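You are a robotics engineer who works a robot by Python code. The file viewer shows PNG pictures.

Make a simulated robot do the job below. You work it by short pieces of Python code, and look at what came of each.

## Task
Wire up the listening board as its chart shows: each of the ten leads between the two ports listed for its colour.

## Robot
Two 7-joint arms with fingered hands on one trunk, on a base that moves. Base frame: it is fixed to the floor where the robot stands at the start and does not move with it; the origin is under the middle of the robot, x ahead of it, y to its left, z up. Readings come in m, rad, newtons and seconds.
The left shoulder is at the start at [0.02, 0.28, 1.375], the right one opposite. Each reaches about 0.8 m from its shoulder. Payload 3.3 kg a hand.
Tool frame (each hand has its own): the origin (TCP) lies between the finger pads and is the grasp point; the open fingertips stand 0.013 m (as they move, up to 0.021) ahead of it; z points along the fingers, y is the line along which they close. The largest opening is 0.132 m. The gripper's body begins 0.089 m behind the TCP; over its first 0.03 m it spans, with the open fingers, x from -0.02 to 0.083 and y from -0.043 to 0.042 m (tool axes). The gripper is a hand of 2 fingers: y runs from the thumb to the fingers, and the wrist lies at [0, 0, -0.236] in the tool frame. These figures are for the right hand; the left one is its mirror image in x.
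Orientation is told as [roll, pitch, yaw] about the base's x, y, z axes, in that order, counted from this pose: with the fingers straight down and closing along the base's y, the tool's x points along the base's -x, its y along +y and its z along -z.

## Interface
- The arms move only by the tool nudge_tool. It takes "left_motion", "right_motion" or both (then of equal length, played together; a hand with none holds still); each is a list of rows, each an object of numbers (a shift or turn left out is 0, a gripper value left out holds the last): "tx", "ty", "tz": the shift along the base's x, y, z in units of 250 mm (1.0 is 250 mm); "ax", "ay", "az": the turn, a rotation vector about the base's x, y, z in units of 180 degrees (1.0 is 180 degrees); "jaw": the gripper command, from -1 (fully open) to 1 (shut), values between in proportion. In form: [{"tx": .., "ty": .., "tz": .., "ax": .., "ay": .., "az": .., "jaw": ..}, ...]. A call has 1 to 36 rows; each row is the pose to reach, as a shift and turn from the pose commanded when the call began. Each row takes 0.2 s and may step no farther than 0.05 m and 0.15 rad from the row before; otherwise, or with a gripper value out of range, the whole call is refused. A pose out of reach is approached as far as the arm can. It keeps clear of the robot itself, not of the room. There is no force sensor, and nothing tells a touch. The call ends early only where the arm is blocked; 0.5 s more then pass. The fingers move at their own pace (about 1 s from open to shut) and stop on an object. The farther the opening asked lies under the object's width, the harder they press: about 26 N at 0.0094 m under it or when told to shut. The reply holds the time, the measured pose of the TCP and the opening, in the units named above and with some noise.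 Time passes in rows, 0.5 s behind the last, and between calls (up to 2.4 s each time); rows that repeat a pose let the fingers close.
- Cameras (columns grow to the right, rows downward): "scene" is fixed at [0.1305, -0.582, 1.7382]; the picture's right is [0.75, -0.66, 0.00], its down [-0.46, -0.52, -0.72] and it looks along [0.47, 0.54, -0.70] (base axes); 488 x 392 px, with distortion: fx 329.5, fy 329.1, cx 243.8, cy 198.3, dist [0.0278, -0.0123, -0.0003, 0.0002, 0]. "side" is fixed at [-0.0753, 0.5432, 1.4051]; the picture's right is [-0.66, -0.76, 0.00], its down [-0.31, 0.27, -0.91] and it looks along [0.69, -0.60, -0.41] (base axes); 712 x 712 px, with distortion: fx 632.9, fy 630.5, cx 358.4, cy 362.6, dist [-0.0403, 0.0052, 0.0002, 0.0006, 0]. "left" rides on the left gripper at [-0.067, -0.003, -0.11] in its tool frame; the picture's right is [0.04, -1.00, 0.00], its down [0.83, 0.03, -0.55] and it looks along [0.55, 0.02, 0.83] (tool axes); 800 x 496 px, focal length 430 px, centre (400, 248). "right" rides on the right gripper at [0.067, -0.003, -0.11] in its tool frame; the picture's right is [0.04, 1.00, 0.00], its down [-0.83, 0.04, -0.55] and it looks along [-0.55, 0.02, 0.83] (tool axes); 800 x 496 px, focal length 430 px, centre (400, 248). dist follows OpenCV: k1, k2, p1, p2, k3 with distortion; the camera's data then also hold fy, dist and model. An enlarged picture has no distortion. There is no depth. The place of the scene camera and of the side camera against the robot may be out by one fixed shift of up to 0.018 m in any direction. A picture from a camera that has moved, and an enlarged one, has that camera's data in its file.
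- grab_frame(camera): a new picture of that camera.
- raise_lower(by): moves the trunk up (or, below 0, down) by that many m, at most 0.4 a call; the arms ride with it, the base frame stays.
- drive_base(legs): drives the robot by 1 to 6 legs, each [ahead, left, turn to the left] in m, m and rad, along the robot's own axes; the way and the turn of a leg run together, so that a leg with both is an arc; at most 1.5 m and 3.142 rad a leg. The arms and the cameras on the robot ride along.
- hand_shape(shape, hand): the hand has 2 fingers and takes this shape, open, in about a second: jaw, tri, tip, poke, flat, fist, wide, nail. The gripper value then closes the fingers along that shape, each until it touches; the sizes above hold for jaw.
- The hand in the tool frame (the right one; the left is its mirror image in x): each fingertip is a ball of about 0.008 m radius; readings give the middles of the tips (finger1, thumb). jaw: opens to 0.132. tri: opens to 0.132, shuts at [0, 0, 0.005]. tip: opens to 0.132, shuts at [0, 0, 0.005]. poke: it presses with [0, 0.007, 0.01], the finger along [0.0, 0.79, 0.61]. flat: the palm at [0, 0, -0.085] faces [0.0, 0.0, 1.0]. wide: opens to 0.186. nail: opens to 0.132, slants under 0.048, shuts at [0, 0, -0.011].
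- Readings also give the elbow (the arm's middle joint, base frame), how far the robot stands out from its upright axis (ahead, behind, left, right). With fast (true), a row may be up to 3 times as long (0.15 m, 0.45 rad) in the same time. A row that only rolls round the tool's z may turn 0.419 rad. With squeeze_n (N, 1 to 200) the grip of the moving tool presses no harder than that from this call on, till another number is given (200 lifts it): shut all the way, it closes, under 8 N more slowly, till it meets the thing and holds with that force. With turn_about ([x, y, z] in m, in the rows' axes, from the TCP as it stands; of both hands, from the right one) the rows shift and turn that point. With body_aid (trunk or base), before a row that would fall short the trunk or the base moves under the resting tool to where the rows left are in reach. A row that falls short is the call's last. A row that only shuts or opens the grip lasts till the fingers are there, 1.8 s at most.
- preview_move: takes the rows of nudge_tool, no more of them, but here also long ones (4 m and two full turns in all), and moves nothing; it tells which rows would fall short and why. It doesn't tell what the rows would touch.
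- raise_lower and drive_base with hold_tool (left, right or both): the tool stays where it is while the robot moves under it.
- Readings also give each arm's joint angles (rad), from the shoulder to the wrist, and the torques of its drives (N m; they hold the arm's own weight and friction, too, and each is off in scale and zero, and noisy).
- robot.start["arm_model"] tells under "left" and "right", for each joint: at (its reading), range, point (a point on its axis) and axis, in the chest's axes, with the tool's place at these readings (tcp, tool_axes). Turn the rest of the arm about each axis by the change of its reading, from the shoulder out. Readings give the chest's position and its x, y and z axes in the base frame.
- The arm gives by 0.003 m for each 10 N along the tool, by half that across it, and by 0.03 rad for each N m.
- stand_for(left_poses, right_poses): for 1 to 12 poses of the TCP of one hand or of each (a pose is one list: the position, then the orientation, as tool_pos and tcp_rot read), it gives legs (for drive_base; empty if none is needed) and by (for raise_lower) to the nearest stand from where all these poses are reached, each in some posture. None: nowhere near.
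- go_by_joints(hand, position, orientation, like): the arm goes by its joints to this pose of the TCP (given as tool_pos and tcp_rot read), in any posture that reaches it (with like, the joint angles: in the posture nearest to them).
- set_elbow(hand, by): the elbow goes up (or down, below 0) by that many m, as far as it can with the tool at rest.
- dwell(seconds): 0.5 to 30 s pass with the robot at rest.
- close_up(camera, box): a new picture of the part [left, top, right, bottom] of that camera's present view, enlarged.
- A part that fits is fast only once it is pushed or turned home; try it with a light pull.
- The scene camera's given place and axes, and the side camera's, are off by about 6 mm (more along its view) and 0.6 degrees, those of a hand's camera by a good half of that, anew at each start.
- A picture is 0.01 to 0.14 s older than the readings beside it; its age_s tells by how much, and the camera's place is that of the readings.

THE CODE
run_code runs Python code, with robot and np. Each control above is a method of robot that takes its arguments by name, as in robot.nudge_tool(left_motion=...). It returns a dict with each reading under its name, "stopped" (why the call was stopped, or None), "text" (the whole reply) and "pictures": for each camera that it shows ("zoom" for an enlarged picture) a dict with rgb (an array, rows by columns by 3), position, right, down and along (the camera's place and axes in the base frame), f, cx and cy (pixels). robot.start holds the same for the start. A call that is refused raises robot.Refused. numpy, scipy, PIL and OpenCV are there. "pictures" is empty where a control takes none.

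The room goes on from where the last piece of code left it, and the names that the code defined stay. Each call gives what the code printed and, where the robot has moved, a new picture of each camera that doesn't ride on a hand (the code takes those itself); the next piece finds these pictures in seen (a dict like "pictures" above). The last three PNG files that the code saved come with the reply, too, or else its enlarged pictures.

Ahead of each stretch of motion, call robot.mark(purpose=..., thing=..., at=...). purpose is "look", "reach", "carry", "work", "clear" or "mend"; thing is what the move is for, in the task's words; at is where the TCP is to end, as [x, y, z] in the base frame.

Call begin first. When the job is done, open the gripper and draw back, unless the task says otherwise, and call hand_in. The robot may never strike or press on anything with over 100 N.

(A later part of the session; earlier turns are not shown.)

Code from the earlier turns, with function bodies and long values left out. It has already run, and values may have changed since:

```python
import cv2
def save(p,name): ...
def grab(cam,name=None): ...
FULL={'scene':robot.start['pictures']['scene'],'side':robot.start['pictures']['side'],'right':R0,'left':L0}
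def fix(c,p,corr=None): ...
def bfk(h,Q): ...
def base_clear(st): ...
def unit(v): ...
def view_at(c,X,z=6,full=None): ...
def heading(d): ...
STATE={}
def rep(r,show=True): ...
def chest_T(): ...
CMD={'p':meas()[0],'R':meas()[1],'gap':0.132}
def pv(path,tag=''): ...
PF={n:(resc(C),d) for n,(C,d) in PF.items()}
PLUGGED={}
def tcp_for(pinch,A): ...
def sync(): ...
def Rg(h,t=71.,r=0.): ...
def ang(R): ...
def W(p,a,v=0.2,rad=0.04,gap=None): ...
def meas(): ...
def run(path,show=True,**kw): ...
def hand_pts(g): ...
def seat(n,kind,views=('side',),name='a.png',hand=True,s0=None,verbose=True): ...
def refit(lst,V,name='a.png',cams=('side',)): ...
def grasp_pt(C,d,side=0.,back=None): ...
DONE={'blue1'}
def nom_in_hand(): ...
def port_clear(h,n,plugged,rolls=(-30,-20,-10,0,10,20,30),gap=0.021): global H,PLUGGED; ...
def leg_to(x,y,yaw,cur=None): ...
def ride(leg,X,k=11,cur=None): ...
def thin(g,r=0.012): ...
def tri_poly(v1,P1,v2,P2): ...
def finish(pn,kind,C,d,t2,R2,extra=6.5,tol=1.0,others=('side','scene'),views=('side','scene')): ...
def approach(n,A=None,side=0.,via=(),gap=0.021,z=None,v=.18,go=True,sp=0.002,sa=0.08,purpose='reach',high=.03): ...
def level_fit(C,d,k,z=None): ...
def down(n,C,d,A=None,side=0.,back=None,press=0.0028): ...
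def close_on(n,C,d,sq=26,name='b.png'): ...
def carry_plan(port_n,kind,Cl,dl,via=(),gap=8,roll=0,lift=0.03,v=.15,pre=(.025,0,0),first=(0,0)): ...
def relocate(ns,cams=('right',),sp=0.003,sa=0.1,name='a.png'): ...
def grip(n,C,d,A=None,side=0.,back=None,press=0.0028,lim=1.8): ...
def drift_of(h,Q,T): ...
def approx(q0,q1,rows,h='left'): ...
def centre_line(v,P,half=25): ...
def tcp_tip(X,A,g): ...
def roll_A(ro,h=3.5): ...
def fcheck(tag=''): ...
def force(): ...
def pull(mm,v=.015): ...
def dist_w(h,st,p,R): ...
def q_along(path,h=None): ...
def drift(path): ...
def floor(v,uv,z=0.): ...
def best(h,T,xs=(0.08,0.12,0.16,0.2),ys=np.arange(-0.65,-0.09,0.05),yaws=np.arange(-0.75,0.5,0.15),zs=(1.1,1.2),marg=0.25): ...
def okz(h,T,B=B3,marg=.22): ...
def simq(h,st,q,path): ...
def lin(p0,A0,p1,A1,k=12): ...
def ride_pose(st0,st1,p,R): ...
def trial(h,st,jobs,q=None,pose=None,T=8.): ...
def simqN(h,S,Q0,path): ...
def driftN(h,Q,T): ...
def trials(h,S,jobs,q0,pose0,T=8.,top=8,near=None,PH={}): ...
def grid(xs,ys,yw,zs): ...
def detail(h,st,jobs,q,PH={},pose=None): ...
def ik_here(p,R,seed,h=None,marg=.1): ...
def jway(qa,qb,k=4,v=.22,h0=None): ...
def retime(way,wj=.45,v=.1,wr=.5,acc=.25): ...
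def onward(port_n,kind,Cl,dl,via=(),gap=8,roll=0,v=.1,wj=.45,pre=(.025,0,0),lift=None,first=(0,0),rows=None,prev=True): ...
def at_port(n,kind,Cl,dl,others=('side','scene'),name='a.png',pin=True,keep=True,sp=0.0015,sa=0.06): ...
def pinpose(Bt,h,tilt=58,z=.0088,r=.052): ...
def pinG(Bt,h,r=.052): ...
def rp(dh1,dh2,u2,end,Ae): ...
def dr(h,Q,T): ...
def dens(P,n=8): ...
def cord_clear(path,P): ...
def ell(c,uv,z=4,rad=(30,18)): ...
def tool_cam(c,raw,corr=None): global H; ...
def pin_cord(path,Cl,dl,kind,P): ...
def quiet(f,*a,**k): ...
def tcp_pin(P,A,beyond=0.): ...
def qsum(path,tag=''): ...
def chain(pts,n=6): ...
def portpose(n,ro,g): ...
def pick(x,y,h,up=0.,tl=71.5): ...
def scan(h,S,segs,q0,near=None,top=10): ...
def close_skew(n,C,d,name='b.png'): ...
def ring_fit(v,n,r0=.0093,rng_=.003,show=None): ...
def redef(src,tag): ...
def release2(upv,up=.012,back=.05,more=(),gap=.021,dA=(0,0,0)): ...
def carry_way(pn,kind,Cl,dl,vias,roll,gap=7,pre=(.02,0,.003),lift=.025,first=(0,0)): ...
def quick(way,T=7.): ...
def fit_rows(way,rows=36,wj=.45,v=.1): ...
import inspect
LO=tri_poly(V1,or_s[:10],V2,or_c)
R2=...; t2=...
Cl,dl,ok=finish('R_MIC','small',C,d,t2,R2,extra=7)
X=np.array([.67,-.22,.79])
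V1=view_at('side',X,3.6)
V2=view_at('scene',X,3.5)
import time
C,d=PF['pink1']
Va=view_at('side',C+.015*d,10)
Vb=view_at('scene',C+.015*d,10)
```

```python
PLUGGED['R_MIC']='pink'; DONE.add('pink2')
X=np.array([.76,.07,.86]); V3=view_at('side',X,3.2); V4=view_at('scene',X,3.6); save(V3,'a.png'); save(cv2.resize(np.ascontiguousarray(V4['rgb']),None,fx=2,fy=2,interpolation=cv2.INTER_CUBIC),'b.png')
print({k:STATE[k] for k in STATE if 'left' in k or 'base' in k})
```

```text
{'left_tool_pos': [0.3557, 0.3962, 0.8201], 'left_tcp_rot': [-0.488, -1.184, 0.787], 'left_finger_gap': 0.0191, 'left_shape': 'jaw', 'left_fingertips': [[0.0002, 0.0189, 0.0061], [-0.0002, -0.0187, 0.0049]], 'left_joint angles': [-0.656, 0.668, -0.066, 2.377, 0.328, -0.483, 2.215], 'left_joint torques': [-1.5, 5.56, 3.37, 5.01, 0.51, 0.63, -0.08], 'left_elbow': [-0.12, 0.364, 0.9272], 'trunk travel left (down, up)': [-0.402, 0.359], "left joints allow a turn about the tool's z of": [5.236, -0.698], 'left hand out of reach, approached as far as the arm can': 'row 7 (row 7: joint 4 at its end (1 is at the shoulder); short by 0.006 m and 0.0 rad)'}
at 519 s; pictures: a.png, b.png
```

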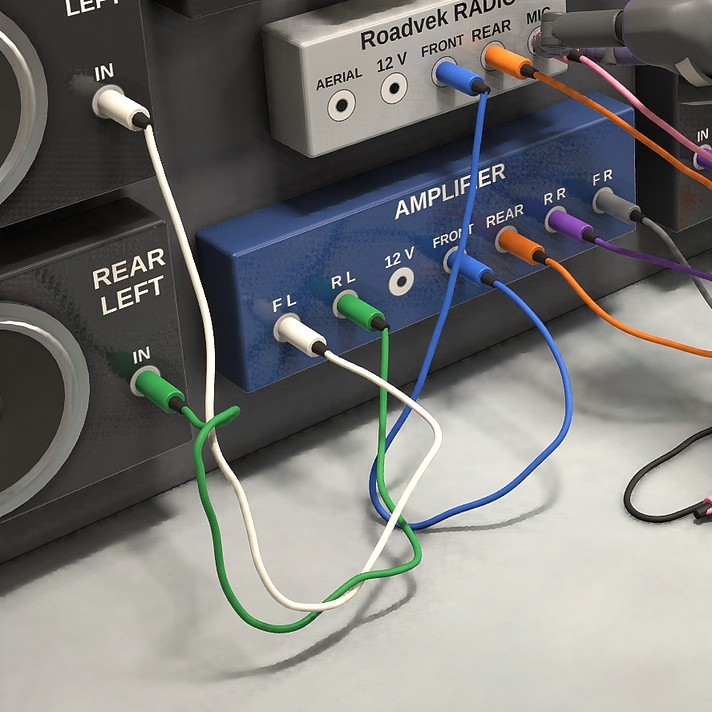

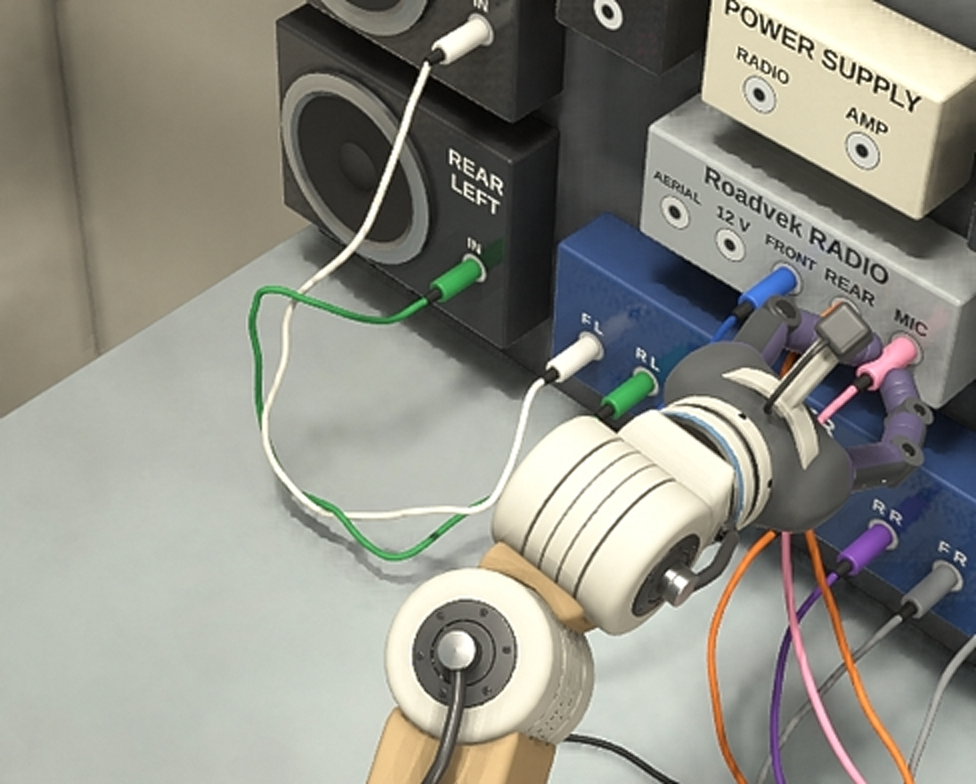

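```python
wh_s=[(148,126),(175,220),(203,310),(211,380),(210,440),(235,490),(253,550),(275,595),(320,607),(355,590),(385,530),(415,475),(438,435),(420,405),(370,375),(326,351)]
wh_c=np.array([(428,65),(400,150),(360,240),(305,288),(286,330),(275,390),(268,440),(295,490),(335,516),(400,511),(480,505),(505,480),(520,430),(545,383)])/2
gn_s=[(185,410),(205,425),(236,411),(205,432),(200,470),(215,530),(222,590),(255,625),(300,622),(350,585),(400,568),(418,555),(400,520),(383,480),(384,400),(385,330)]
gn_c=np.array([(428,300),(380,321),(320,305),(265,290),(252,330),(258,400),(310,497),(350,525),(395,558),(440,535),(480,503)])/2
LW=tri_poly(V3,wh_s,V4,wh_c); LGn=tri_poly(V3,gn_s,V4,gn_c); print(LW.round(3)); print(LGn.round(3))
for n in ('red1','red2'): print(n,PF[n][0].round(3),heading(PF[n][1]))
print(STATE['robot x, y, heading'],STATE['chest position'])
```

```text
[[0.795 0.157 1.007 0.001]
 [0.775 0.157 0.962 0.   ]
 [0.749 0.16  0.913 0.001]
 [0.722 0.175 0.884 0.   ]
 [0.709 0.177 0.86  0.   ]
 [0.648 0.109 0.902 0.   ]
 [0.635 0.1   0.881 0.   ]
 [0.668 0.122 0.805 0.   ]
 [0.693 0.12  0.768 0.   ]
 [0.711 0.085 0.787 0.   ]
 [0.801 0.115 0.705 0.   ]
 [0.747 0.041 0.821 0.   ]
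 [0.77  0.054 0.834 0.   ]
 [0.852 0.116 0.773 0.   ]]
[[0.795 0.157 0.844 0.001]
 [0.753 0.15  0.858 0.   ]
 [0.725 0.167 0.875 0.   ]
 [0.699 0.181 0.892 0.   ]
 [0.644 0.12  0.939 0.   ]
 [0.647 0.122 0.886 0.   ]
 [0.692 0.14  0.768 0.   ]
 [0.694 0.108 0.769 0.   ]
 [0.7   0.076 0.764 0.001]
 [0.77  0.116 0.699 0.   ]
 [0.814 0.128 0.687 0.   ]]
red1 [ 0.489 -0.388  0.746] -111.82499720768054
red2 [ 0.524 -0.402  0.746] -111.75325658509809
[0.0951, -0.0489, 0.268] [0.102, -0.0468, 1.1196]
at 519 s; pictures: none, as the robot has not moved
```

```python
LW=np.array([(0.795,0.157,1.007),(0.775,0.157,0.962),(0.749,0.16,0.913),(0.722,0.175,0.884),(0.709,0.177,0.86),(0.70,0.17,0.83),(0.692,0.15,0.79),(0.693,0.12,0.768),(0.711,0.085,0.787),(0.725,0.05,0.805),(0.747,0.041,0.821),(0.77,0.054,0.834),(0.80,0.068,0.843)])
LGn=np.array([(0.795,0.157,0.844),(0.753,0.15,0.858),(0.725,0.167,0.875),(0.699,0.181,0.892),(0.695,0.185,0.86),(0.695,0.18,0.81),(0.692,0.14,0.768),(0.694,0.108,0.769),(0.70,0.076,0.764),(0.73,0.06,0.77),(0.77,0.045,0.79),(0.80,0.028,0.84)])
allp=list(PLUGGED)
for n in ('MIC','A_12','P_AMP','R_12','P_RADIO','R_AER','AER'):
    pl=allp+({'P_RADIO':['P_AMP','R_12','MIC'],'R_AER':['R_12'],'AER':['P_RADIO'],'P_AMP':['MIC']}.get(n,[]))
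    print(n,'L',port_clear('left',n,pl,rolls=(-50,-40,-30,-20,0,20,30,40,50)))
H='left'; Cn,dn=nom_in_hand(); qL=np.array(STATE['left_joint angles'])
def job(x,y,h,pn,ro): return [pick(x,y,h,.06),pick(x,y,h),pick(x,y,h,.06),portpose(pn,ro,60),portpose(pn,ro,-15)]
segs=[job(.652,-.096,-72,'MIC',0),job(.526,-.396,-92,'A_12',-45),job(.491,-.382,-92,'P_AMP',0)]
S=grid(np.arange(.0,.32,.04),np.arange(-.45,.1,.06),np.arange(-1.0,.21,.15),[1.05,1.12,1.2]); print(len(S))
t0=time.time(); scan('left',S,segs,qL,near=[.095,-.049,.268,1.12]); print(time.time()-t0)
H='right'; Cn,dn=nom_in_hand()
```

```text
MIC L [(-50, (60.0, 'F1')), (-40, (65.4, 'F1')), (-30, (71.0, 'F0')), (-20, (76.6, 'F0')), (0, (68.1, 'T1')), (20, (55.1, 'T1')), (30, (49.2, 'T1')), (40, (45.0, 'T1')), (50, (43.0, 'T1'))]
A_12 L [(-50, (9.9, 'F0')), (-40, (4.3, 'F0')), (-30, (-2.0, 'F1')), (-20, (-8.7, 'F1')), (0, (-4.4, 'F0')), (20, (-4.8, 'T1')), (30, (-2.3, 'T1')), (40, (2.6, 'T1')), (50, (7.9, 'T1'))]
P_AMP L [(-50, (57.7, 'F1')), (-40, (63.1, 'F0')), (-30, (62.2, 'T1')), (-20, (56.1, 'T1')), (0, (43.8, 'T1')), (20, (38.3, 'T1')), (30, (39.4, 'T1')), (40, (42.8, 'T1')), (50, (48.1, 'T1'))]
R_12 L [(-50, (15.4, 'T0')), (-40, (12.2, 'T0')), (-30, (9.1, 'T0')), (-20, (5.3, 'T0')), (0, (-1.5, 'T0')), (20, (-6.1, 'T0')), (30, (-3.9, 'T1')), (40, (0.5, 'T1')), (50, (5.8, 'T1'))]
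P_RADIO L [(-50, (37.5, 'T0')), (-40, (34.1, 'T0')), (-30, (30.0, 'T0')), (-20, (25.9, 'T0')), (0, (15.4, 'T1')), (20, (10.5, 'T1')), (30, (12.1, 'T1')), (40, (16.0, 'T1')), (50, (21.4, 'T1'))]
R_AER L [(-50, (15.4, 'T0')), (-40, (12.2, 'T0')), (-30, (9.1, 'T0')), (-20, (5.3, 'T0')), (0, (-1.5, 'T0')), (20, (-6.1, 'T0')), (30, (-3.9, 'T1')), (40, (0.5, 'T1')), (50, (5.8, 'T1'))]
AER L [(-50, (40.4, 'F1')), (-40, (42.1, 'F1')), (-30, (46.3, 'F1')), (-20, (51.8, 'F1')), (0, (43.8, 'T1')), (20, (38.3, 'T1')), (30, (39.4, 'T1')), (40, (42.8, 'T1')), (50, (48.1, 'T1'))]
1635
[ 0.12 -0.15 -0.25  1.12] err 0.5 marg [0.29 0.25 0.31] drift [ 0.13 -0.03  0.08] wrist r 0.35
[ 0.04 -0.09 -0.55  1.12] err 0.5 marg [0.38 0.16 0.32] drift [0.21 0.03 0.06] wrist r 0.42
[ 0.04 -0.03 -0.7   1.12] err 0.5 marg [0.3  0.16 0.19] drift [ 0.21  0.01 -0.07] wrist r 0.42
[ 0.08 -0.09 -0.55  1.12] err 0.5 marg [0.23 0.17 0.18] drift [ 0.2  -0.01 -0.  ] wrist r 0.38
[ 0.16 -0.33 -0.25  1.2 ] err 0.5 marg [0.22 0.24 0.16] drift [ 0.11 -0.    0.22] wrist r 0.38
[ 0.12 -0.21 -0.1   1.12] err 0.5 marg [0.25 0.2  0.13] drift [ 0.18 -0.01  0.18] wrist r 0.37
[ 0.04 -0.21 -0.55  1.2 ] err 0.5 marg [0.16 0.14 0.36] drift [ 0.14  0.04 -0.12] wrist r 0.44
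[ 0.04 -0.15 -0.4   1.12] err 0.5 marg [0.38 0.06 0.31] drift [0.21 0.04 0.14] wrist r 0.43
[ 0.08 -0.27 -0.55  1.2 ] err 0.5 marg [0.33 0.11 0.18] drift [0.2  0.04 0.12] wrist r 0.43
[ 0.16 -0.15 -0.25  1.12] err 0.5 marg [0.19 0.11 0.17] drift [ 0.13 -0.04  0.03] wrist r 0.31
20.46238684654236
at 519 s; pictures: none, as the robot has not moved
```

```python
H='left'; Cn,dn=nom_in_hand(); print('left ang',ang(meas()[1]))
segs=[job(.652,-.096,-72,'MIC',0),job(.526,-.396,-92,'A_12',-45),job(.491,-.382,-92,'P_AMP',0),
      [pick(.67,-.16,-25,.06),pick(.67,-.16,-25),pick(.58,-.03,-45,.04),pick(.47,.14,-55,.03)],job(.60,-.08,-55,'R_12',-25),job(.62,-.12,-55,'P_RADIO',-10),job(.624,-.308,-85,'AER',0),job(.6,-.05,-50,'R_AER',-25)]
S=grid(np.arange(.04,.17,.02),np.arange(-.27,-.05,.03),np.arange(-.6,-.14,.075),[1.12]); print(len(S))
scan('left',S,segs,qL,near=[.095,-.049,.268,1.12])
H='right'; Cn,dn=nom_in_hand()
pk_s=[(50,20),(110,75),(190,135),(260,168),(320,185),(372,186),(378,230),(362,320),(345,410),(320,465),(280,503),(230,522),(190,530)]
pk_c=np.array([(514,40),(522,130),(550,215),(600,290),(638,335),(625,368),(540,380),(450,393),(380,398),(320,385),(285,345)])/2
LPk=tri_poly(V1,pk_s,V2,pk_c); print(LPk.round(3))
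```

```text
left ang [ 18.913  70.213 -10.187]
392
[ 0.08 -0.12 -0.38  1.12] err 0.5 marg [0.33 0.15 0.33 0.42 0.03 0.03 0.03 0.34] drift [ 0.15 -0.    0.06  0.08 -0.05  0.06 -0.22 -0.17] wrist r 0.38
[ 0.06 -0.12 -0.45  1.12] err 0.5 marg [0.38 0.2  0.34 0.25 0.03 0.03 0.03 0.33] drift [ 0.19  0.02  0.09  0.08 -0.03  0.07 -0.3  -0.15] wrist r 0.4
[ 0.12 -0.15 -0.23  1.12] err 0.5 marg [0.24 0.21 0.31 0.21 0.03 0.03 0.03 0.32] drift [ 0.12 -0.03  0.08  0.06 -0.03  0.04 -0.4  -0.17] wrist r 0.35
[ 0.1  -0.09 -0.45  1.12] err 0.5 marg [0.26 0.29 0.16 0.22 0.1  0.26 0.03 0.03] drift [ 0.12 -0.04 -0.07  0.08 -0.06  0.02 -0.05 -0.38] wrist r 0.36
[ 0.12 -0.12 -0.3   1.12] err 0.5 marg [0.25 0.2  0.25 0.31 0.03 0.07 0.03 0.19] drift [ 0.1  -0.04  0.    0.07 -0.05  0.04 -0.3  -0.32] wrist r 0.35
[ 0.1  -0.15 -0.3   1.12] err 0.5 marg [0.35 0.23 0.34 0.05 0.03 0.03 0.03 0.32] drift [ 0.15 -0.01  0.1   0.06 -0.01  0.05 -0.45 -0.15] wrist r 0.37
[ 0.08 -0.09 -0.45  1.12] err 0.5 marg [0.34 0.16 0.25 0.31 0.03 0.13 0.03 0.05] drift [ 0.14 -0.01 -0.01  0.08 -0.05  0.04 -0.13 -0.3 ] wrist r 0.38
[ 0.1  -0.12 -0.3   1.12] err 0.5 marg [0.21 0.06 0.26 0.43 0.03 0.03 0.03 0.34] drift [ 0.12 -0.02  0.03  0.07 -0.05  0.05 -0.15 -0.18] wrist r 0.36
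[ 0.1  -0.12 -0.38  1.12] err 0.5 marg [0.31 0.29 0.26 0.03 0.03 0.03 0.03 0.26] drift [ 0.14 -0.02  0.03  0.07 -0.03  0.05 -0.41 -0.32] wrist r 0.36
[ 0.14 -0.15 -0.15  1.12] err 0.5 marg [0.15 0.12 0.23 0.35 0.03 0.03 0.03 0.33] drift [ 0.1  -0.05  0.06  0.06 -0.04  0.04 -0.35 -0.18] wrist r 0.33
[[ 0.744 -0.147  0.927  0.001]
 [ 0.722 -0.176  0.904  0.   ]
 [ 0.707 -0.21   0.885  0.   ]
 [ 0.701 -0.247  0.871  0.   ]
 [ 0.707 -0.268  0.852  0.   ]
 [ 0.704 -0.268  0.828  0.   ]
 [ 0.682 -0.238  0.807  0.   ]
 [ 0.658 -0.205  0.783  0.   ]
 [ 0.657 -0.164  0.734  0.   ]
 [ 0.622 -0.153  0.767  0.004]
 [ 0.605 -0.144  0.808  0.   ]]
at 519 s; pictures: none, as the robot has not moved
```

```python
LPk=np.array([(0.81,-0.125,0.967),(0.775,-0.132,0.95),(0.744,-0.147,0.927),(0.722,-0.176,0.904),(0.707,-0.21,0.885),(0.701,-0.247,0.871),(0.707,-0.268,0.852),(0.704,-0.268,0.828),(0.682,-0.238,0.807),(0.658,-0.205,0.783),(0.64,-0.16,0.765),(0.632,-0.125,0.755),(0.652,-0.084,0.746)])
upv=unit(np.array([0,-.2,1.]))
more=[W((.66,-.20,1.0),[25,68,10],v=.2,rad=.05),W((.53,-.30,.94),[48,66,0],v=.2)]
path=release2(upv,up=.02,back=.06,more=more,gap=.021); print(cord_clear(path[3:],LPk),cord_clear(path[3:],LO[:,:3])); qsum(path)
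if pv(path):
    robot.mark(purpose='clear',thing='pink lead, plug in the radio',at=[.53,-.30,.94]); run(path)
    for c in ('side','scene'): FULL[c]=grab(c)
    seat('R_MIC','small',views=('side','scene'),hand=False)
```

```text
lag 5.5 {'board': (9.9, 'T0', 0), 'table': (190.1, 'T0', 15), 'plugs': (2.8, 'F0', 'R_MIC', 2)}
(7.1, 'F0', 1, [0.81, -0.125, 0.967]) (11.4, 'T0', 0, [0.807, -0.089, 0.966])
 17 err 131.8 min [ 0.02 -0.37 -0.35  1.48  0.26 -1.98 -0.54] max [ 0.76  0.51  0.47  2.48  1.44 -0.94  1.83] end [ 0.03 -0.13  0.31  2.48  1.44 -1.98 -0.54]
 17 right hand would fall short: row 10, 11, 12, 13, 14, 15, 16, 17 (row 10: the arm would meet the robot's body; short by 0.025 m and 0.105 rad; another posture of the arm reaches the last pose; with body_aid the robot looks for a place from which the rows are in reach)
at 519 s; pictures: scene, side
```

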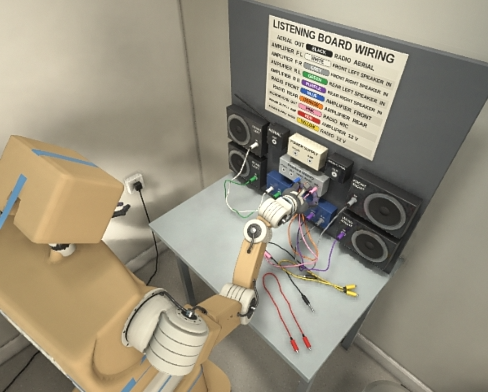

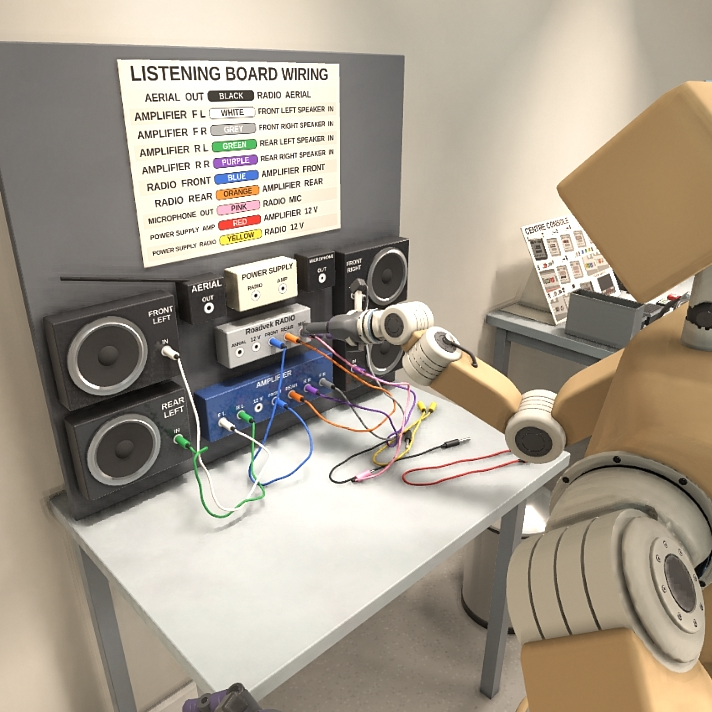

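```python
opts=[[W((.68,-.18,.985),[35,72,15],v=.2,rad=.05),W((.56,-.31,.88),[50,70,0],v=.2)],
      [W((.68,-.18,.985),[40,78,20],v=.2,rad=.05),W((.56,-.33,.88),[45,72,0],v=.2)],
      [W((.67,-.16,.97),[38,78,15],v=.2,rad=.05),W((.56,-.27,.88),[50,72,5],v=.2,rad=.04),W((.54,-.36,.86),[40,70,0],v=.2)],
      [W((.68,-.18,.985),[45,70,20],v=.2,rad=.05),W((.55,-.34,.87),[55,70,10],v=.2)]]
for more in opts:
    path=release2(upv,up=.02,back=.06,more=more,gap=.021,dA=np.array([4,2,0])); print(cord_clear(path[3:],LPk),cord_clear(path[3:],LO[:,:3])); qsum(path); pv(path)
```

```text
lag 5.5 {'board': (9.9, 'T0', 0), 'table': (130.5, 'T0', 16), 'plugs': (2.8, 'F0', 'R_MIC', 2)}
(7.1, 'F0', 1, [0.81, -0.125, 0.967]) (11.4, 'T0', 0, [0.807, -0.089, 0.966])
 18 err 1.6 min [-0.13 -0.27 -0.26  1.48 -1.44 -1.2   1.77] max [0.76 0.53 0.87 2.14 0.5  0.04 2.97] end [-0.13  0.53  0.87  2.05 -1.44  0.04  2.39]
 18 every row is in reach
lag 5.5 {'board': (9.9, 'T0', 0), 'table': (130.7, 'T0', 17), 'plugs': (2.8, 'F0', 'R_MIC', 2)}
(7.2, 'F0', 1, [0.81, -0.125, 0.967]) (11.4, 'T0', 0, [0.807, -0.089, 0.966])
 19 err 0.4 min [-0.16 -0.33 -0.26  1.48 -1.44 -1.14  1.77] max [0.76 0.46 0.96 2.1  0.5  0.03 2.86] end [-0.16  0.46  0.96  2.06 -1.44  0.03  2.36]
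 19 every row is in reach
lag 5.5 {'board': (9.9, 'T0', 0), 'table': (110.5, 'T0', 18), 'plugs': (2.8, 'F0', 'R_MIC', 2)}
(7.1, 'F0', 1, [0.81, -0.125, 0.967]) (11.4, 'T0', 0, [0.807, -0.089, 0.966])
 20 err 0.4 min [-0.27 -0.29 -0.26  1.48 -1.44 -1.12  1.77] max [0.76 0.43 1.05 2.14 0.5  0.03 2.74] end [-0.27  0.4   1.05  2.09 -1.42  0.03  2.33]
 20 every row is in reach
lag 5.5 {'board': (9.9, 'T0', 0), 'table': (117.5, 'F0', 18), 'plugs': (2.8, 'F0', 'R_MIC', 2)}
(7.1, 'F0', 1, [0.81, -0.125, 0.967]) (11.4, 'T0', 0, [0.807, -0.089, 0.966])
 20 err 5.3 min [-0.19 -0.29 -0.26  1.48 -1.44 -1.2   1.77] max [0.76 0.71 0.83 1.95 0.5  0.28 2.97] end [-0.19  0.71  0.83  1.8  -1.44  0.28  2.37]
 20 right hand would fall short: row 12, 13 (row 12: joint 5, 7 at its end (1 is at the shoulder); short by 0.02 m and 0.122 rad; another posture of the arm reaches the last pose; with body_aid the robot looks for a place from which the rows are in reach)
at 519 s; pictures: scene, side
```

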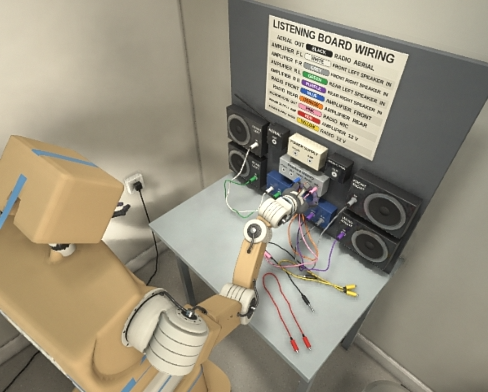

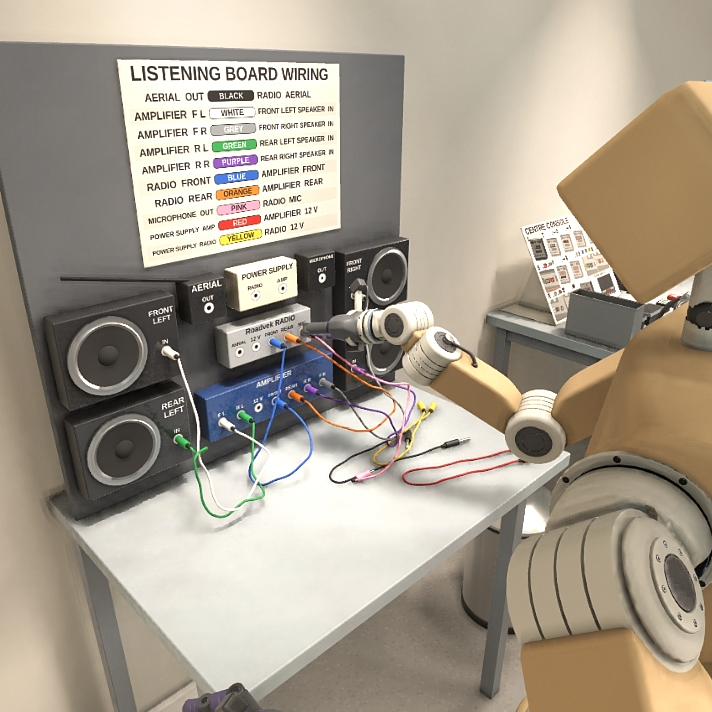

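```python
opts=[[W((.70,-.135,.98),[14,76,15],v=.2,rad=.04),W((.585,-.19,.89),[38,72,3],v=.2,rad=.06),W((.54,-.33,.85),[40,70,0],v=.2)],
      [W((.70,-.135,.975),[18,74,8],v=.2,rad=.04),W((.59,-.21,.88),[36,70,0],v=.2,rad=.06),W((.55,-.33,.85),[38,70,0],v=.2)],
      [W((.69,-.14,.97),[20,76,10],v=.2,rad=.05),W((.56,-.28,.85),[42,72,0],v=.2)]]
for more in opts:
    path=release2(upv,up=.018,back=.06,more=more,gap=.021,dA=np.array([2,2,0])); print(cord_clear(path[6:],LPk),cord_clear(path[3:],LO[:,:3])); qsum(path); pv(path)
```

```text
lag 5.5 {'board': (9.9, 'T0', 0), 'table': (100.5, 'T0', 17), 'plugs': (2.8, 'F0', 'R_MIC', 2)}
(13.9, 'F0', 0, [0.792, -0.128, 0.958]) (11.2, 'T0', 0, [0.807, -0.089, 0.966])
 19 err 0.2 min [-0.46 -0.03 -0.34  1.48 -1.06 -1.1   1.71] max [0.76 0.47 0.83 2.34 0.61 0.01 2.59] end [-0.46  0.47  0.83  2.17 -1.06  0.01  2.36]
 19 every row is in reach
lag 5.5 {'board': (9.9, 'T0', 0), 'table': (100.5, 'T0', 17), 'plugs': (2.8, 'F0', 'R_MIC', 2)}
(14.8, 'F0', 0, [0.788, -0.129, 0.956]) (11.2, 'T0', 0, [0.807, -0.089, 0.966])
 19 err 0.3 min [-0.19 -0.12 -0.33  1.48 -1.43 -1.15  1.71] max [ 0.76  0.29  1.    2.32  0.59 -0.11  2.52] end [-0.19  0.29  1.    2.15 -1.43 -0.11  2.32]
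 19 every row is in reach
lag 5.5 {'board': (9.9, 'T0', 0), 'table': (100.7, 'T0', 15), 'plugs': (2.8, 'F0', 'R_MIC', 2)}
(15.7, 'F0', 0, [0.788, -0.129, 0.956]) (11.2, 'T0', 0, [0.807, -0.089, 0.966])
 17 err 0.2 min [-0.23 -0.03 -0.32  1.48 -1.22 -1.11  1.72] max [ 0.76  0.33  0.77  2.28  0.59 -0.13  2.53] end [-0.23  0.33  0.77  2.16 -1.22 -0.13  2.3 ]
 17 every row is in reach
at 519 s; pictures: scene, side
```

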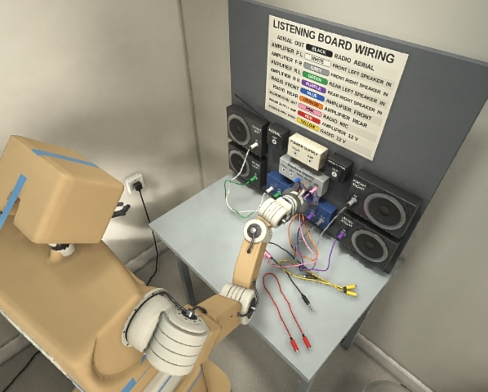

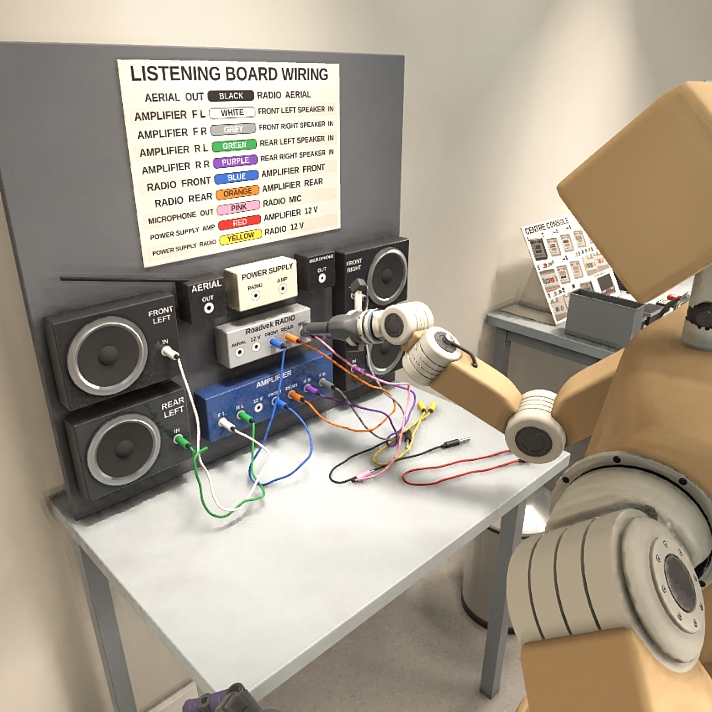

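```python
path=release2(upv,up=.018,back=.06,more=opts[0],gap=.021,dA=np.array([2,2,0]))
robot.mark(purpose='clear',thing='pink lead, plug in the radio',at=[.54,-.33,.85]); run(path)
for c in ('side','scene','right'): FULL[c]=grab(c)
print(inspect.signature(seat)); seat('R_MIC','small',views=('side','scene'),hand=False)
save(FULL['right'],'b.png')
```

```text
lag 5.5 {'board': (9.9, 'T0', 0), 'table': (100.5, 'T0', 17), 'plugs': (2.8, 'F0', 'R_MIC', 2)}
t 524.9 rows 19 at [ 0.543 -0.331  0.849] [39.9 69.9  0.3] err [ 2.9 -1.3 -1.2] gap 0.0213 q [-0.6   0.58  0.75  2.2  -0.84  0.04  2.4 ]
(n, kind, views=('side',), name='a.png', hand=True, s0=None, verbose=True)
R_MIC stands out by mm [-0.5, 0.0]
at 525 s; pictures: scene, side, a.png, b.png
```

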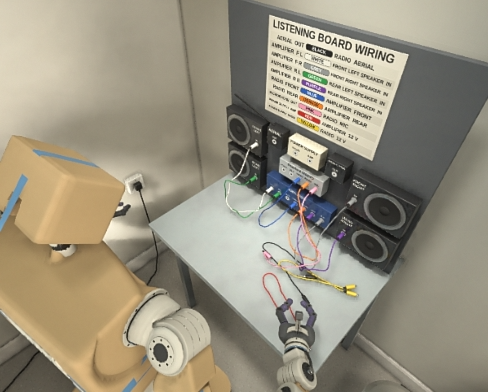

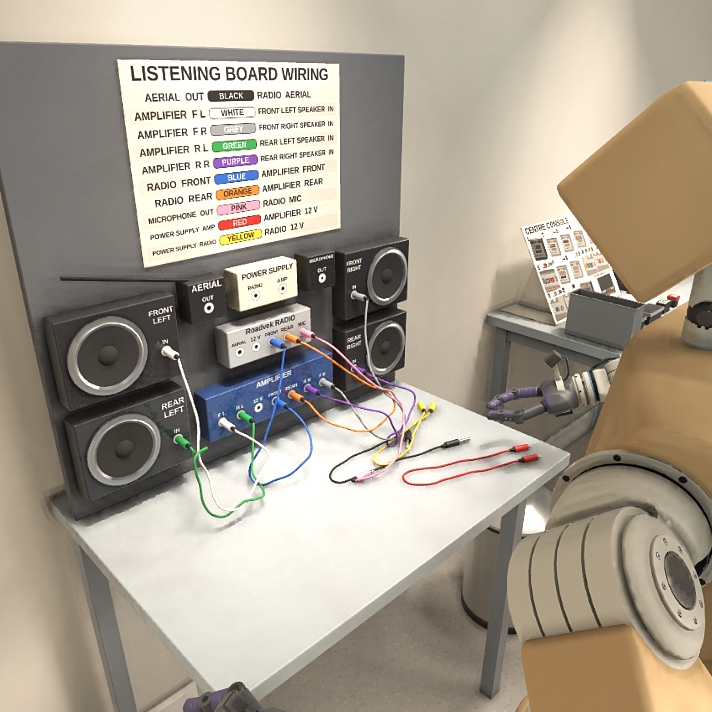

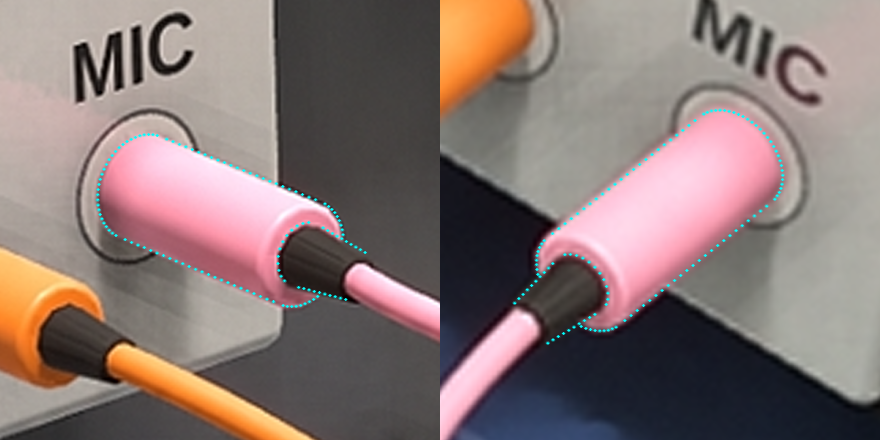

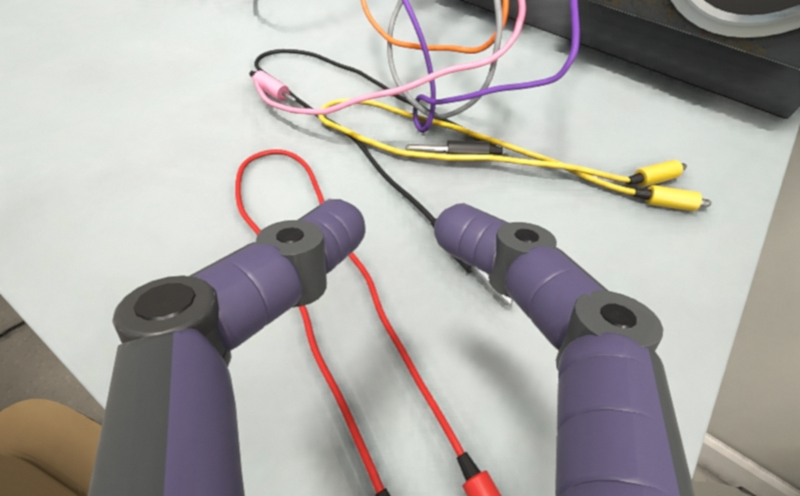

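```python
VR=fix('right',FULL['right'])
refit([('yellow1',(662,173),(686,165)),('yellow2',(677,199),(709,203)),('black2',(472,148),(408,148))],VR,name='c.png',cams=('right','scene'))
relocate(['pink1','red1','red2'],cams=('side',),sp=.002,sa=.06,name='d.png')
X=np.array([.76,-.0,.84]); V3=view_at('side',X,4); V4=view_at('scene',X,4.5); save(V3,'a.png'); save(cv2.resize(np.ascontiguousarray(V4['rgb']),None,fx=2,fy=2,interpolation=cv2.INTER_CUBIC),'b.png')
leg=leg_to(.10,-.12,-.36); tr,Ss=ride(leg,[STATE['left_tool_pos'],STATE['right_tool_pos'],STATE['left_elbow'],STATE['right_elbow']]); print(leg); print(tr[::2].round(2)); print(base_clear(Ss).round(3))
```

```text
yellow1 C [ 0.769 -0.379  0.746] head -30.5 pitch 0.4 inl [68, 53]/[76, 110] med [0.019, 0.137] off face 0.097
yellow2 C [ 0.752 -0.396  0.746] head -60.5 pitch 0.6 inl [92, 33]/[96, 97] med [0.02, 0.28] off face 0.115
black2 C [ 0.698 -0.267  0.746] head 133.8 pitch 0.1 inl [25, 16]/[32, 59] med [0.048, 0.293] off face 0.161
pink1 C [ 0.652 -0.104  0.746] head -89.7 pitch -0.1 inl [61]/[84] med [0.057]
red1 C [ 0.488 -0.387  0.746] head -112.2 pitch 0.2 inl [68]/[90] med [0.042]
red2 C [ 0.522 -0.404  0.746] head -111.9 pitch 0.1 inl [64]/[108] med [0.072]
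[0.008198428635049222, -0.07198109109959226, -0.628]
[[[ 0.36  0.4   0.82]
  [ 0.54 -0.33  0.85]
  [-0.12  0.36  0.93]
  [ 0.13 -0.52  0.92]]

 [[ 0.41  0.35  0.82]
  [ 0.51 -0.4   0.85]
  [-0.06  0.37  0.93]
  [ 0.07 -0.53  0.92]]

 [[ 0.47  0.29  0.82]
  [ 0.47 -0.46  0.85]
  [-0.    0.38  0.93]
  [ 0.02 -0.54  0.92]]

 [[ 0.51  0.23  0.82]
  [ 0.42 -0.52  0.85]
  [ 0.06  0.37  0.93]
  [-0.04 -0.54  0.92]]

 [[ 0.55  0.16  0.82]
  [ 0.36 -0.57  0.85]
  [ 0.11  0.36  0.93]
  [-0.1  -0.53  0.92]]

 [[ 0.57  0.09  0.82]
  [ 0.3  -0.61  0.85]
  [ 0.17  0.34  0.93]
  [-0.15 -0.52  0.92]]]
[0.162 0.158 0.157 0.16  0.166 0.176 0.178 0.179 0.183 0.19  0.199]
at 525 s; pictures: d.png, a.png, b.png
```

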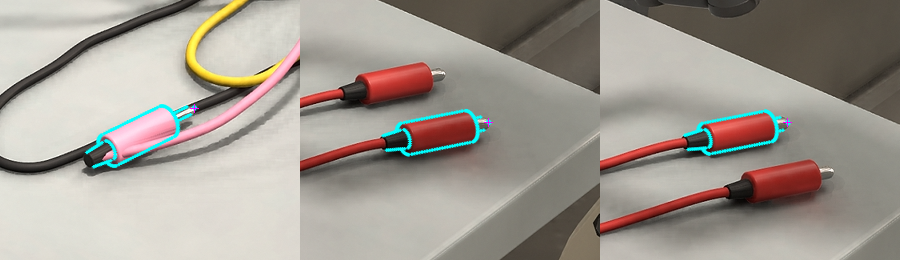

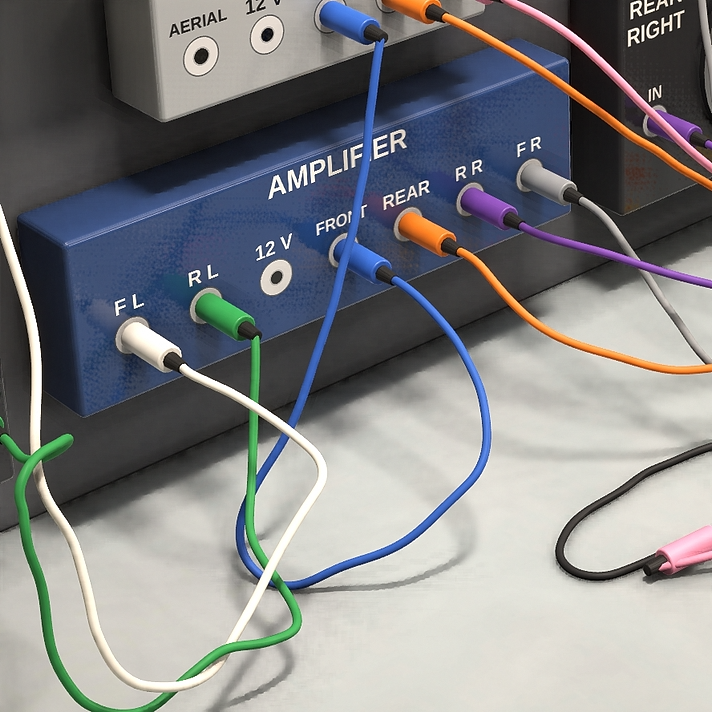

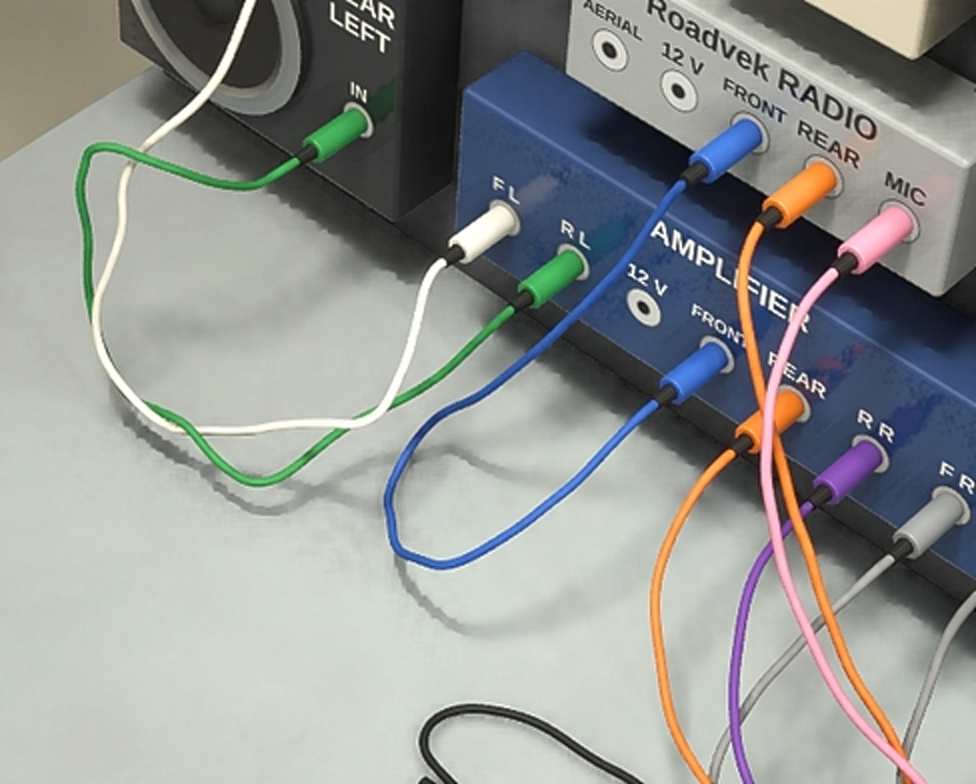

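```python
LB1=tri_poly(V3,[(381,40),(372,120),(360,200),(338,280),(312,360),(285,440),(255,490),(240,530),(248,565),(285,587)],V4,np.array([(686,183),(650,230),(610,285),(560,335),(500,382),(445,412),(408,450),(390,490),(395,548)])/2)
LB2=tri_poly(V3,[(393,280),(440,315),(472,370),(487,425),(478,475),(440,515),(400,547),(340,570),(290,587)],V4,np.array([(660,402),(625,435),(580,480),(530,520),(480,552),(440,566),(400,553)])/2)
LW2=tri_poly(V3,[(181,369),(240,402),(300,437),(322,472),(300,520),(265,580),(235,640),(205,680),(170,687)],V4,np.array([(446,263),(422,305),(408,360),(390,405),(360,422),(300,426),(240,432),(180,428)])/2)
LG2=tri_poly(V3,[(256,338),(254,420),(251,490),(255,545),(280,585),(297,615),(290,635),(230,648),(185,680)],V4,np.array([(514,308),(470,345),(430,385),(385,408),(335,437),(295,468),(255,482),(220,462),(185,425)])/2)
for L in (LB1,LB2,LW2,LG2): print(L.round(3))
robot.mark(purpose='reach',thing='pink lead, second plug',at=[.652,-.096,.75])
r=rep(robot.drive_base(legs=[leg]),False); print(r['stopped'],STATE['robot x, y, heading'],STATE['left_tool_pos'],STATE['right_tool_pos'],STATE['chest position'])
H='left'; Cn,dn=nom_in_hand(); sync(); CMD['gap']=0.02; print(CMD['p'],ang(CMD['R']),STATE['left_joint angles']); save(FULL['left'],'a.png')
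```

```text
[[ 0.808 -0.052  0.964  0.   ]
 [ 0.802 -0.042  0.936  0.   ]
 [ 0.796 -0.029  0.901  0.   ]
 [ 0.791 -0.01   0.861  0.   ]
 [ 0.785  0.016  0.817  0.   ]
 [ 0.783  0.046  0.776  0.   ]
 [ 0.773  0.058  0.749  0.   ]
 [ 0.755  0.05   0.741  0.   ]
 [ 0.746  0.037  0.719  0.024]]
[[ 0.809 -0.052  0.841  0.001]
 [ 0.787 -0.054  0.838  0.   ]
 [ 0.762 -0.054  0.829  0.   ]
 [ 0.739 -0.049  0.817  0.   ]
 [ 0.771  0.007  0.724  0.   ]
 [ 0.731 -0.006  0.756  0.   ]
 [ 0.714  0.001  0.772  0.   ]]
[[0.801 0.067 0.841 0.   ]
 [0.779 0.059 0.835 0.   ]
 [0.759 0.046 0.825 0.   ]
 [0.742 0.039 0.814 0.   ]
 [0.729 0.044 0.809 0.   ]
 [0.716 0.068 0.797 0.   ]
 [0.706 0.096 0.778 0.   ]
 [0.691 0.12  0.771 0.   ]]
[[0.803 0.027 0.841 0.   ]
 [0.789 0.039 0.82  0.   ]
 [0.776 0.049 0.795 0.   ]
 [0.76  0.06  0.783 0.   ]
 [0.738 0.069 0.773 0.   ]
 [0.716 0.071 0.766 0.   ]
 [0.702 0.082 0.759 0.   ]
 [0.693 0.094 0.768 0.   ]
 [0.695 0.121 0.769 0.   ]]
None [0.0954, -0.1225, -0.343] [0.5698, 0.0902, 0.8212] [0.3031, -0.611, 0.8499] [0.108, -0.127, 1.1192]
[0.57  0.09  0.821] [-16.075  70.279 -10.004] [-0.656, 0.668, -0.066, 2.377, 0.33, -0.485, 2.215]
at 527 s; pictures: scene, side, a.png
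```

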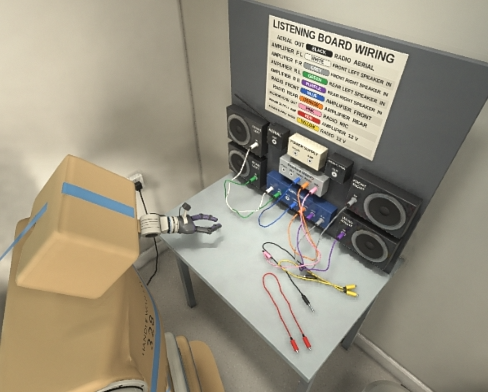

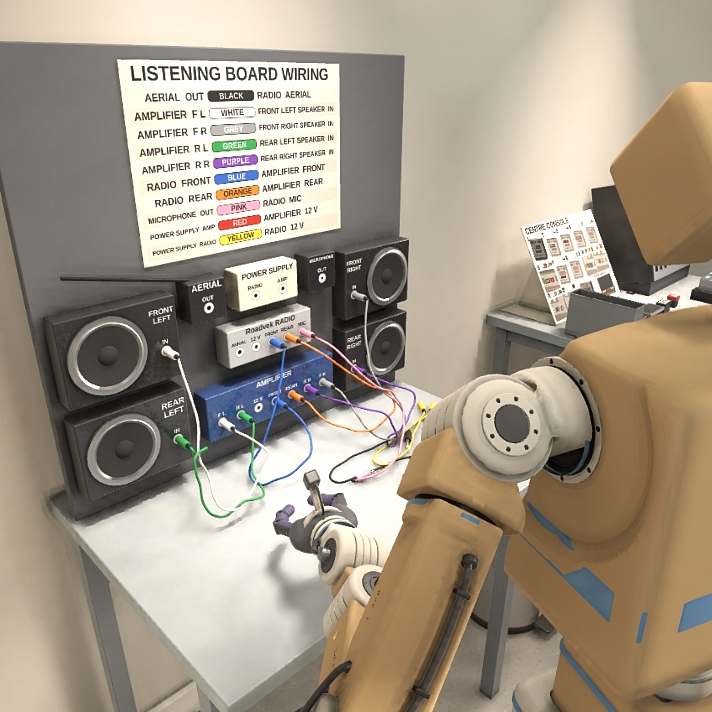

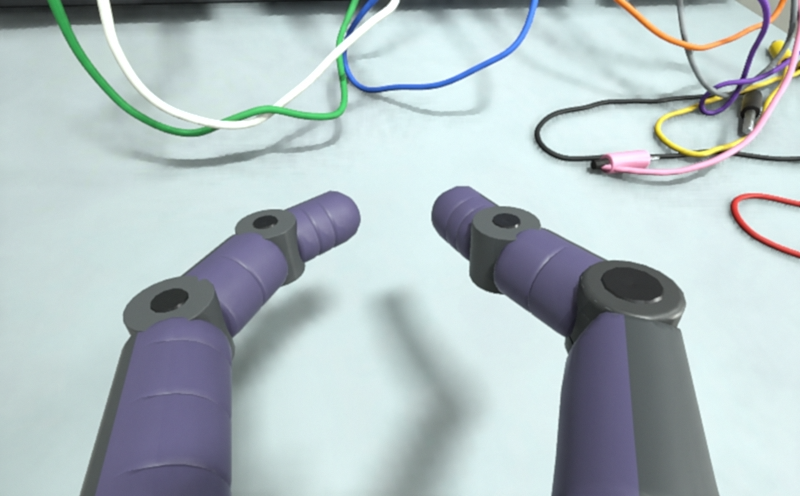

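```python
LB=np.array([(0.808,-0.052,0.964),(0.802,-0.042,0.936),(0.796,-0.029,0.901),(0.791,-0.01,0.861),(0.785,0.016,0.817),(0.783,0.046,0.776),(0.773,0.058,0.749),(0.755,0.05,0.743),(0.735,0.035,0.748),(0.716,0.003,0.772),(0.72,-0.03,0.80),(0.739,-0.049,0.817),(0.762,-0.054,0.829),(0.787,-0.054,0.838),(0.809,-0.052,0.841)])
LW=np.r_[LW[:7],LW2[::-1,:3]]; LGn=np.r_[LGn[:7],LG2[::-1,:3]]
print(set(hand_pts(.02)[2]), hand_pts(.02)[0].min(0), hand_pts(.02)[1].max())
C,d=PF['pink1']
for h in (-80,-85):
    path=approach('pink1',A=[h,71.5,0],gap=.024,go=False,high=.025); Q=qsum(path)
    p1=tcp_for(grasp_pt(C,d,back=.009),[h,71.5,0]); full=path+[(p1,Rg(h,71.5,0),.024)]
    print([cord_clear(full,L)[:3] for L in (LW,LGn,LB,LPk)])
    c,Rc=chest_T(); print((bfk('left',Q[-1:])[2][0]@Rc.T+c).round(3)[3:])
```

```text
{'T2', 'F1', 'palm', 'F2', 'wrist', 'cam', 'F0', 'flange', 'T0', 'T1'} [-0.067 -0.045 -0.236] 0.056
{'board': (145.2, 'F1', 11), 'table': (18.3, 'T0', 12), 'plugs': (112.7, 'F1', 'A_FRONT', 10)} [(127.3, 'T0', 'black2', 13), (178.9, 'T0', 'black1', 13)]
 14 every row is in reach
 13 err 0.3 min [-0.66  0.67 -0.71  1.21 -0.71 -0.48  2.1 ] max [ 0.62  0.98 -0.07  2.38  0.33  0.47  2.49] end [ 0.62  0.76 -0.71  1.21 -0.71  0.47  2.1 ]
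[(29.9, 'wrist', 13), (34.7, 'wrist', 13), (20.3, 'F1', 10), (1.1, 'T0', 13)]
[[0.412 0.26  0.943]
 [0.587 0.18  0.889]
 [0.612 0.132 0.843]
 [0.621 0.081 0.825]]
{'board': (140.7, 'F1', 12), 'table': (18.3, 'T0', 13), 'plugs': (103.9, 'wrist', 'S_RL', 12)} [(127.9, 'F0', 'black2', 14), (180.6, 'T0', 'black1', 14)]
 15 every row is in reach
 14 err 0.3 min [-0.66  0.67 -0.83  1.04 -0.8  -0.48  2.02] max [ 0.76  1.   -0.07  2.38  0.33  0.61  2.5 ] end [ 0.76  0.73 -0.83  1.04 -0.79  0.61  2.02]
[(11.4, 'wrist', 14), (17.2, 'wrist', 14), (15.7, 'F1', 11), (2.2, 'T0', 14)]
[[0.433 0.244 0.957]
 [0.611 0.177 0.896]
 [0.632 0.135 0.843]
 [0.637 0.083 0.826]]
at 527 s; pictures: scene, side
```

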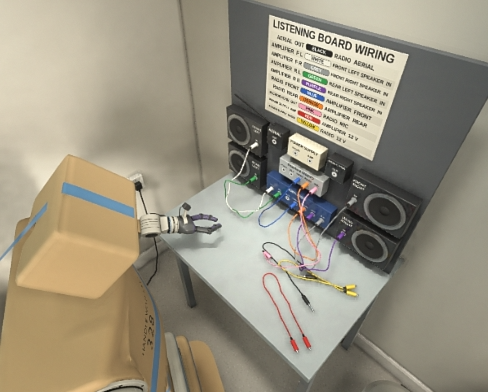

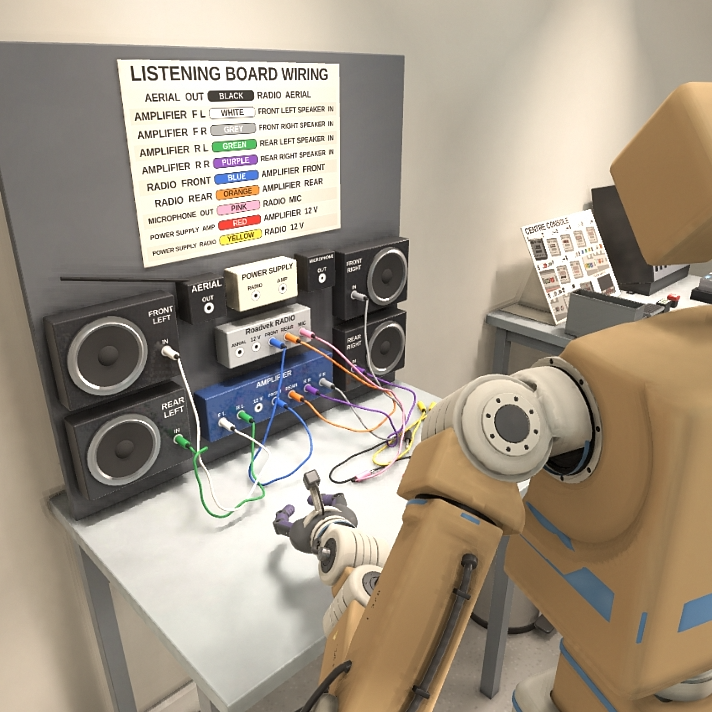

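```python
C,d=approach('pink1',A=[-83,71.5,0],gap=.025,high=.025); save(FULL['left'],'b.png')
```

```text
{'board': (142.2, 'F1', 11), 'table': (18.3, 'T0', 12), 'plugs': (109.8, 'F1', 'A_FRONT', 10)} [(128.4, 'T0', 'black2', 13), (179.9, 'T0', 'black1', 13)]
 14 every row is in reach
t 530.1 rows 13 at [ 0.654 -0.087  0.768] [-83.   71.4  -0.2] err [1.8 1.6 0.1] gap 0.022 q [ 0.68  0.75 -0.75  1.14 -0.78  0.54  2.05]
pink1 C [ 0.652 -0.104  0.746] head -90.2 pitch 0.1 inl [50]/[66] med [0.019]
 pic [ 0.652 -0.086  0.768] [-83.   71.4  -0.2] err [0.7 1.9 0.2] tips [[20.0, 6.2], [-21.5, 5.2]]
at 530 s; pictures: scene, side, a.png, b.png
```

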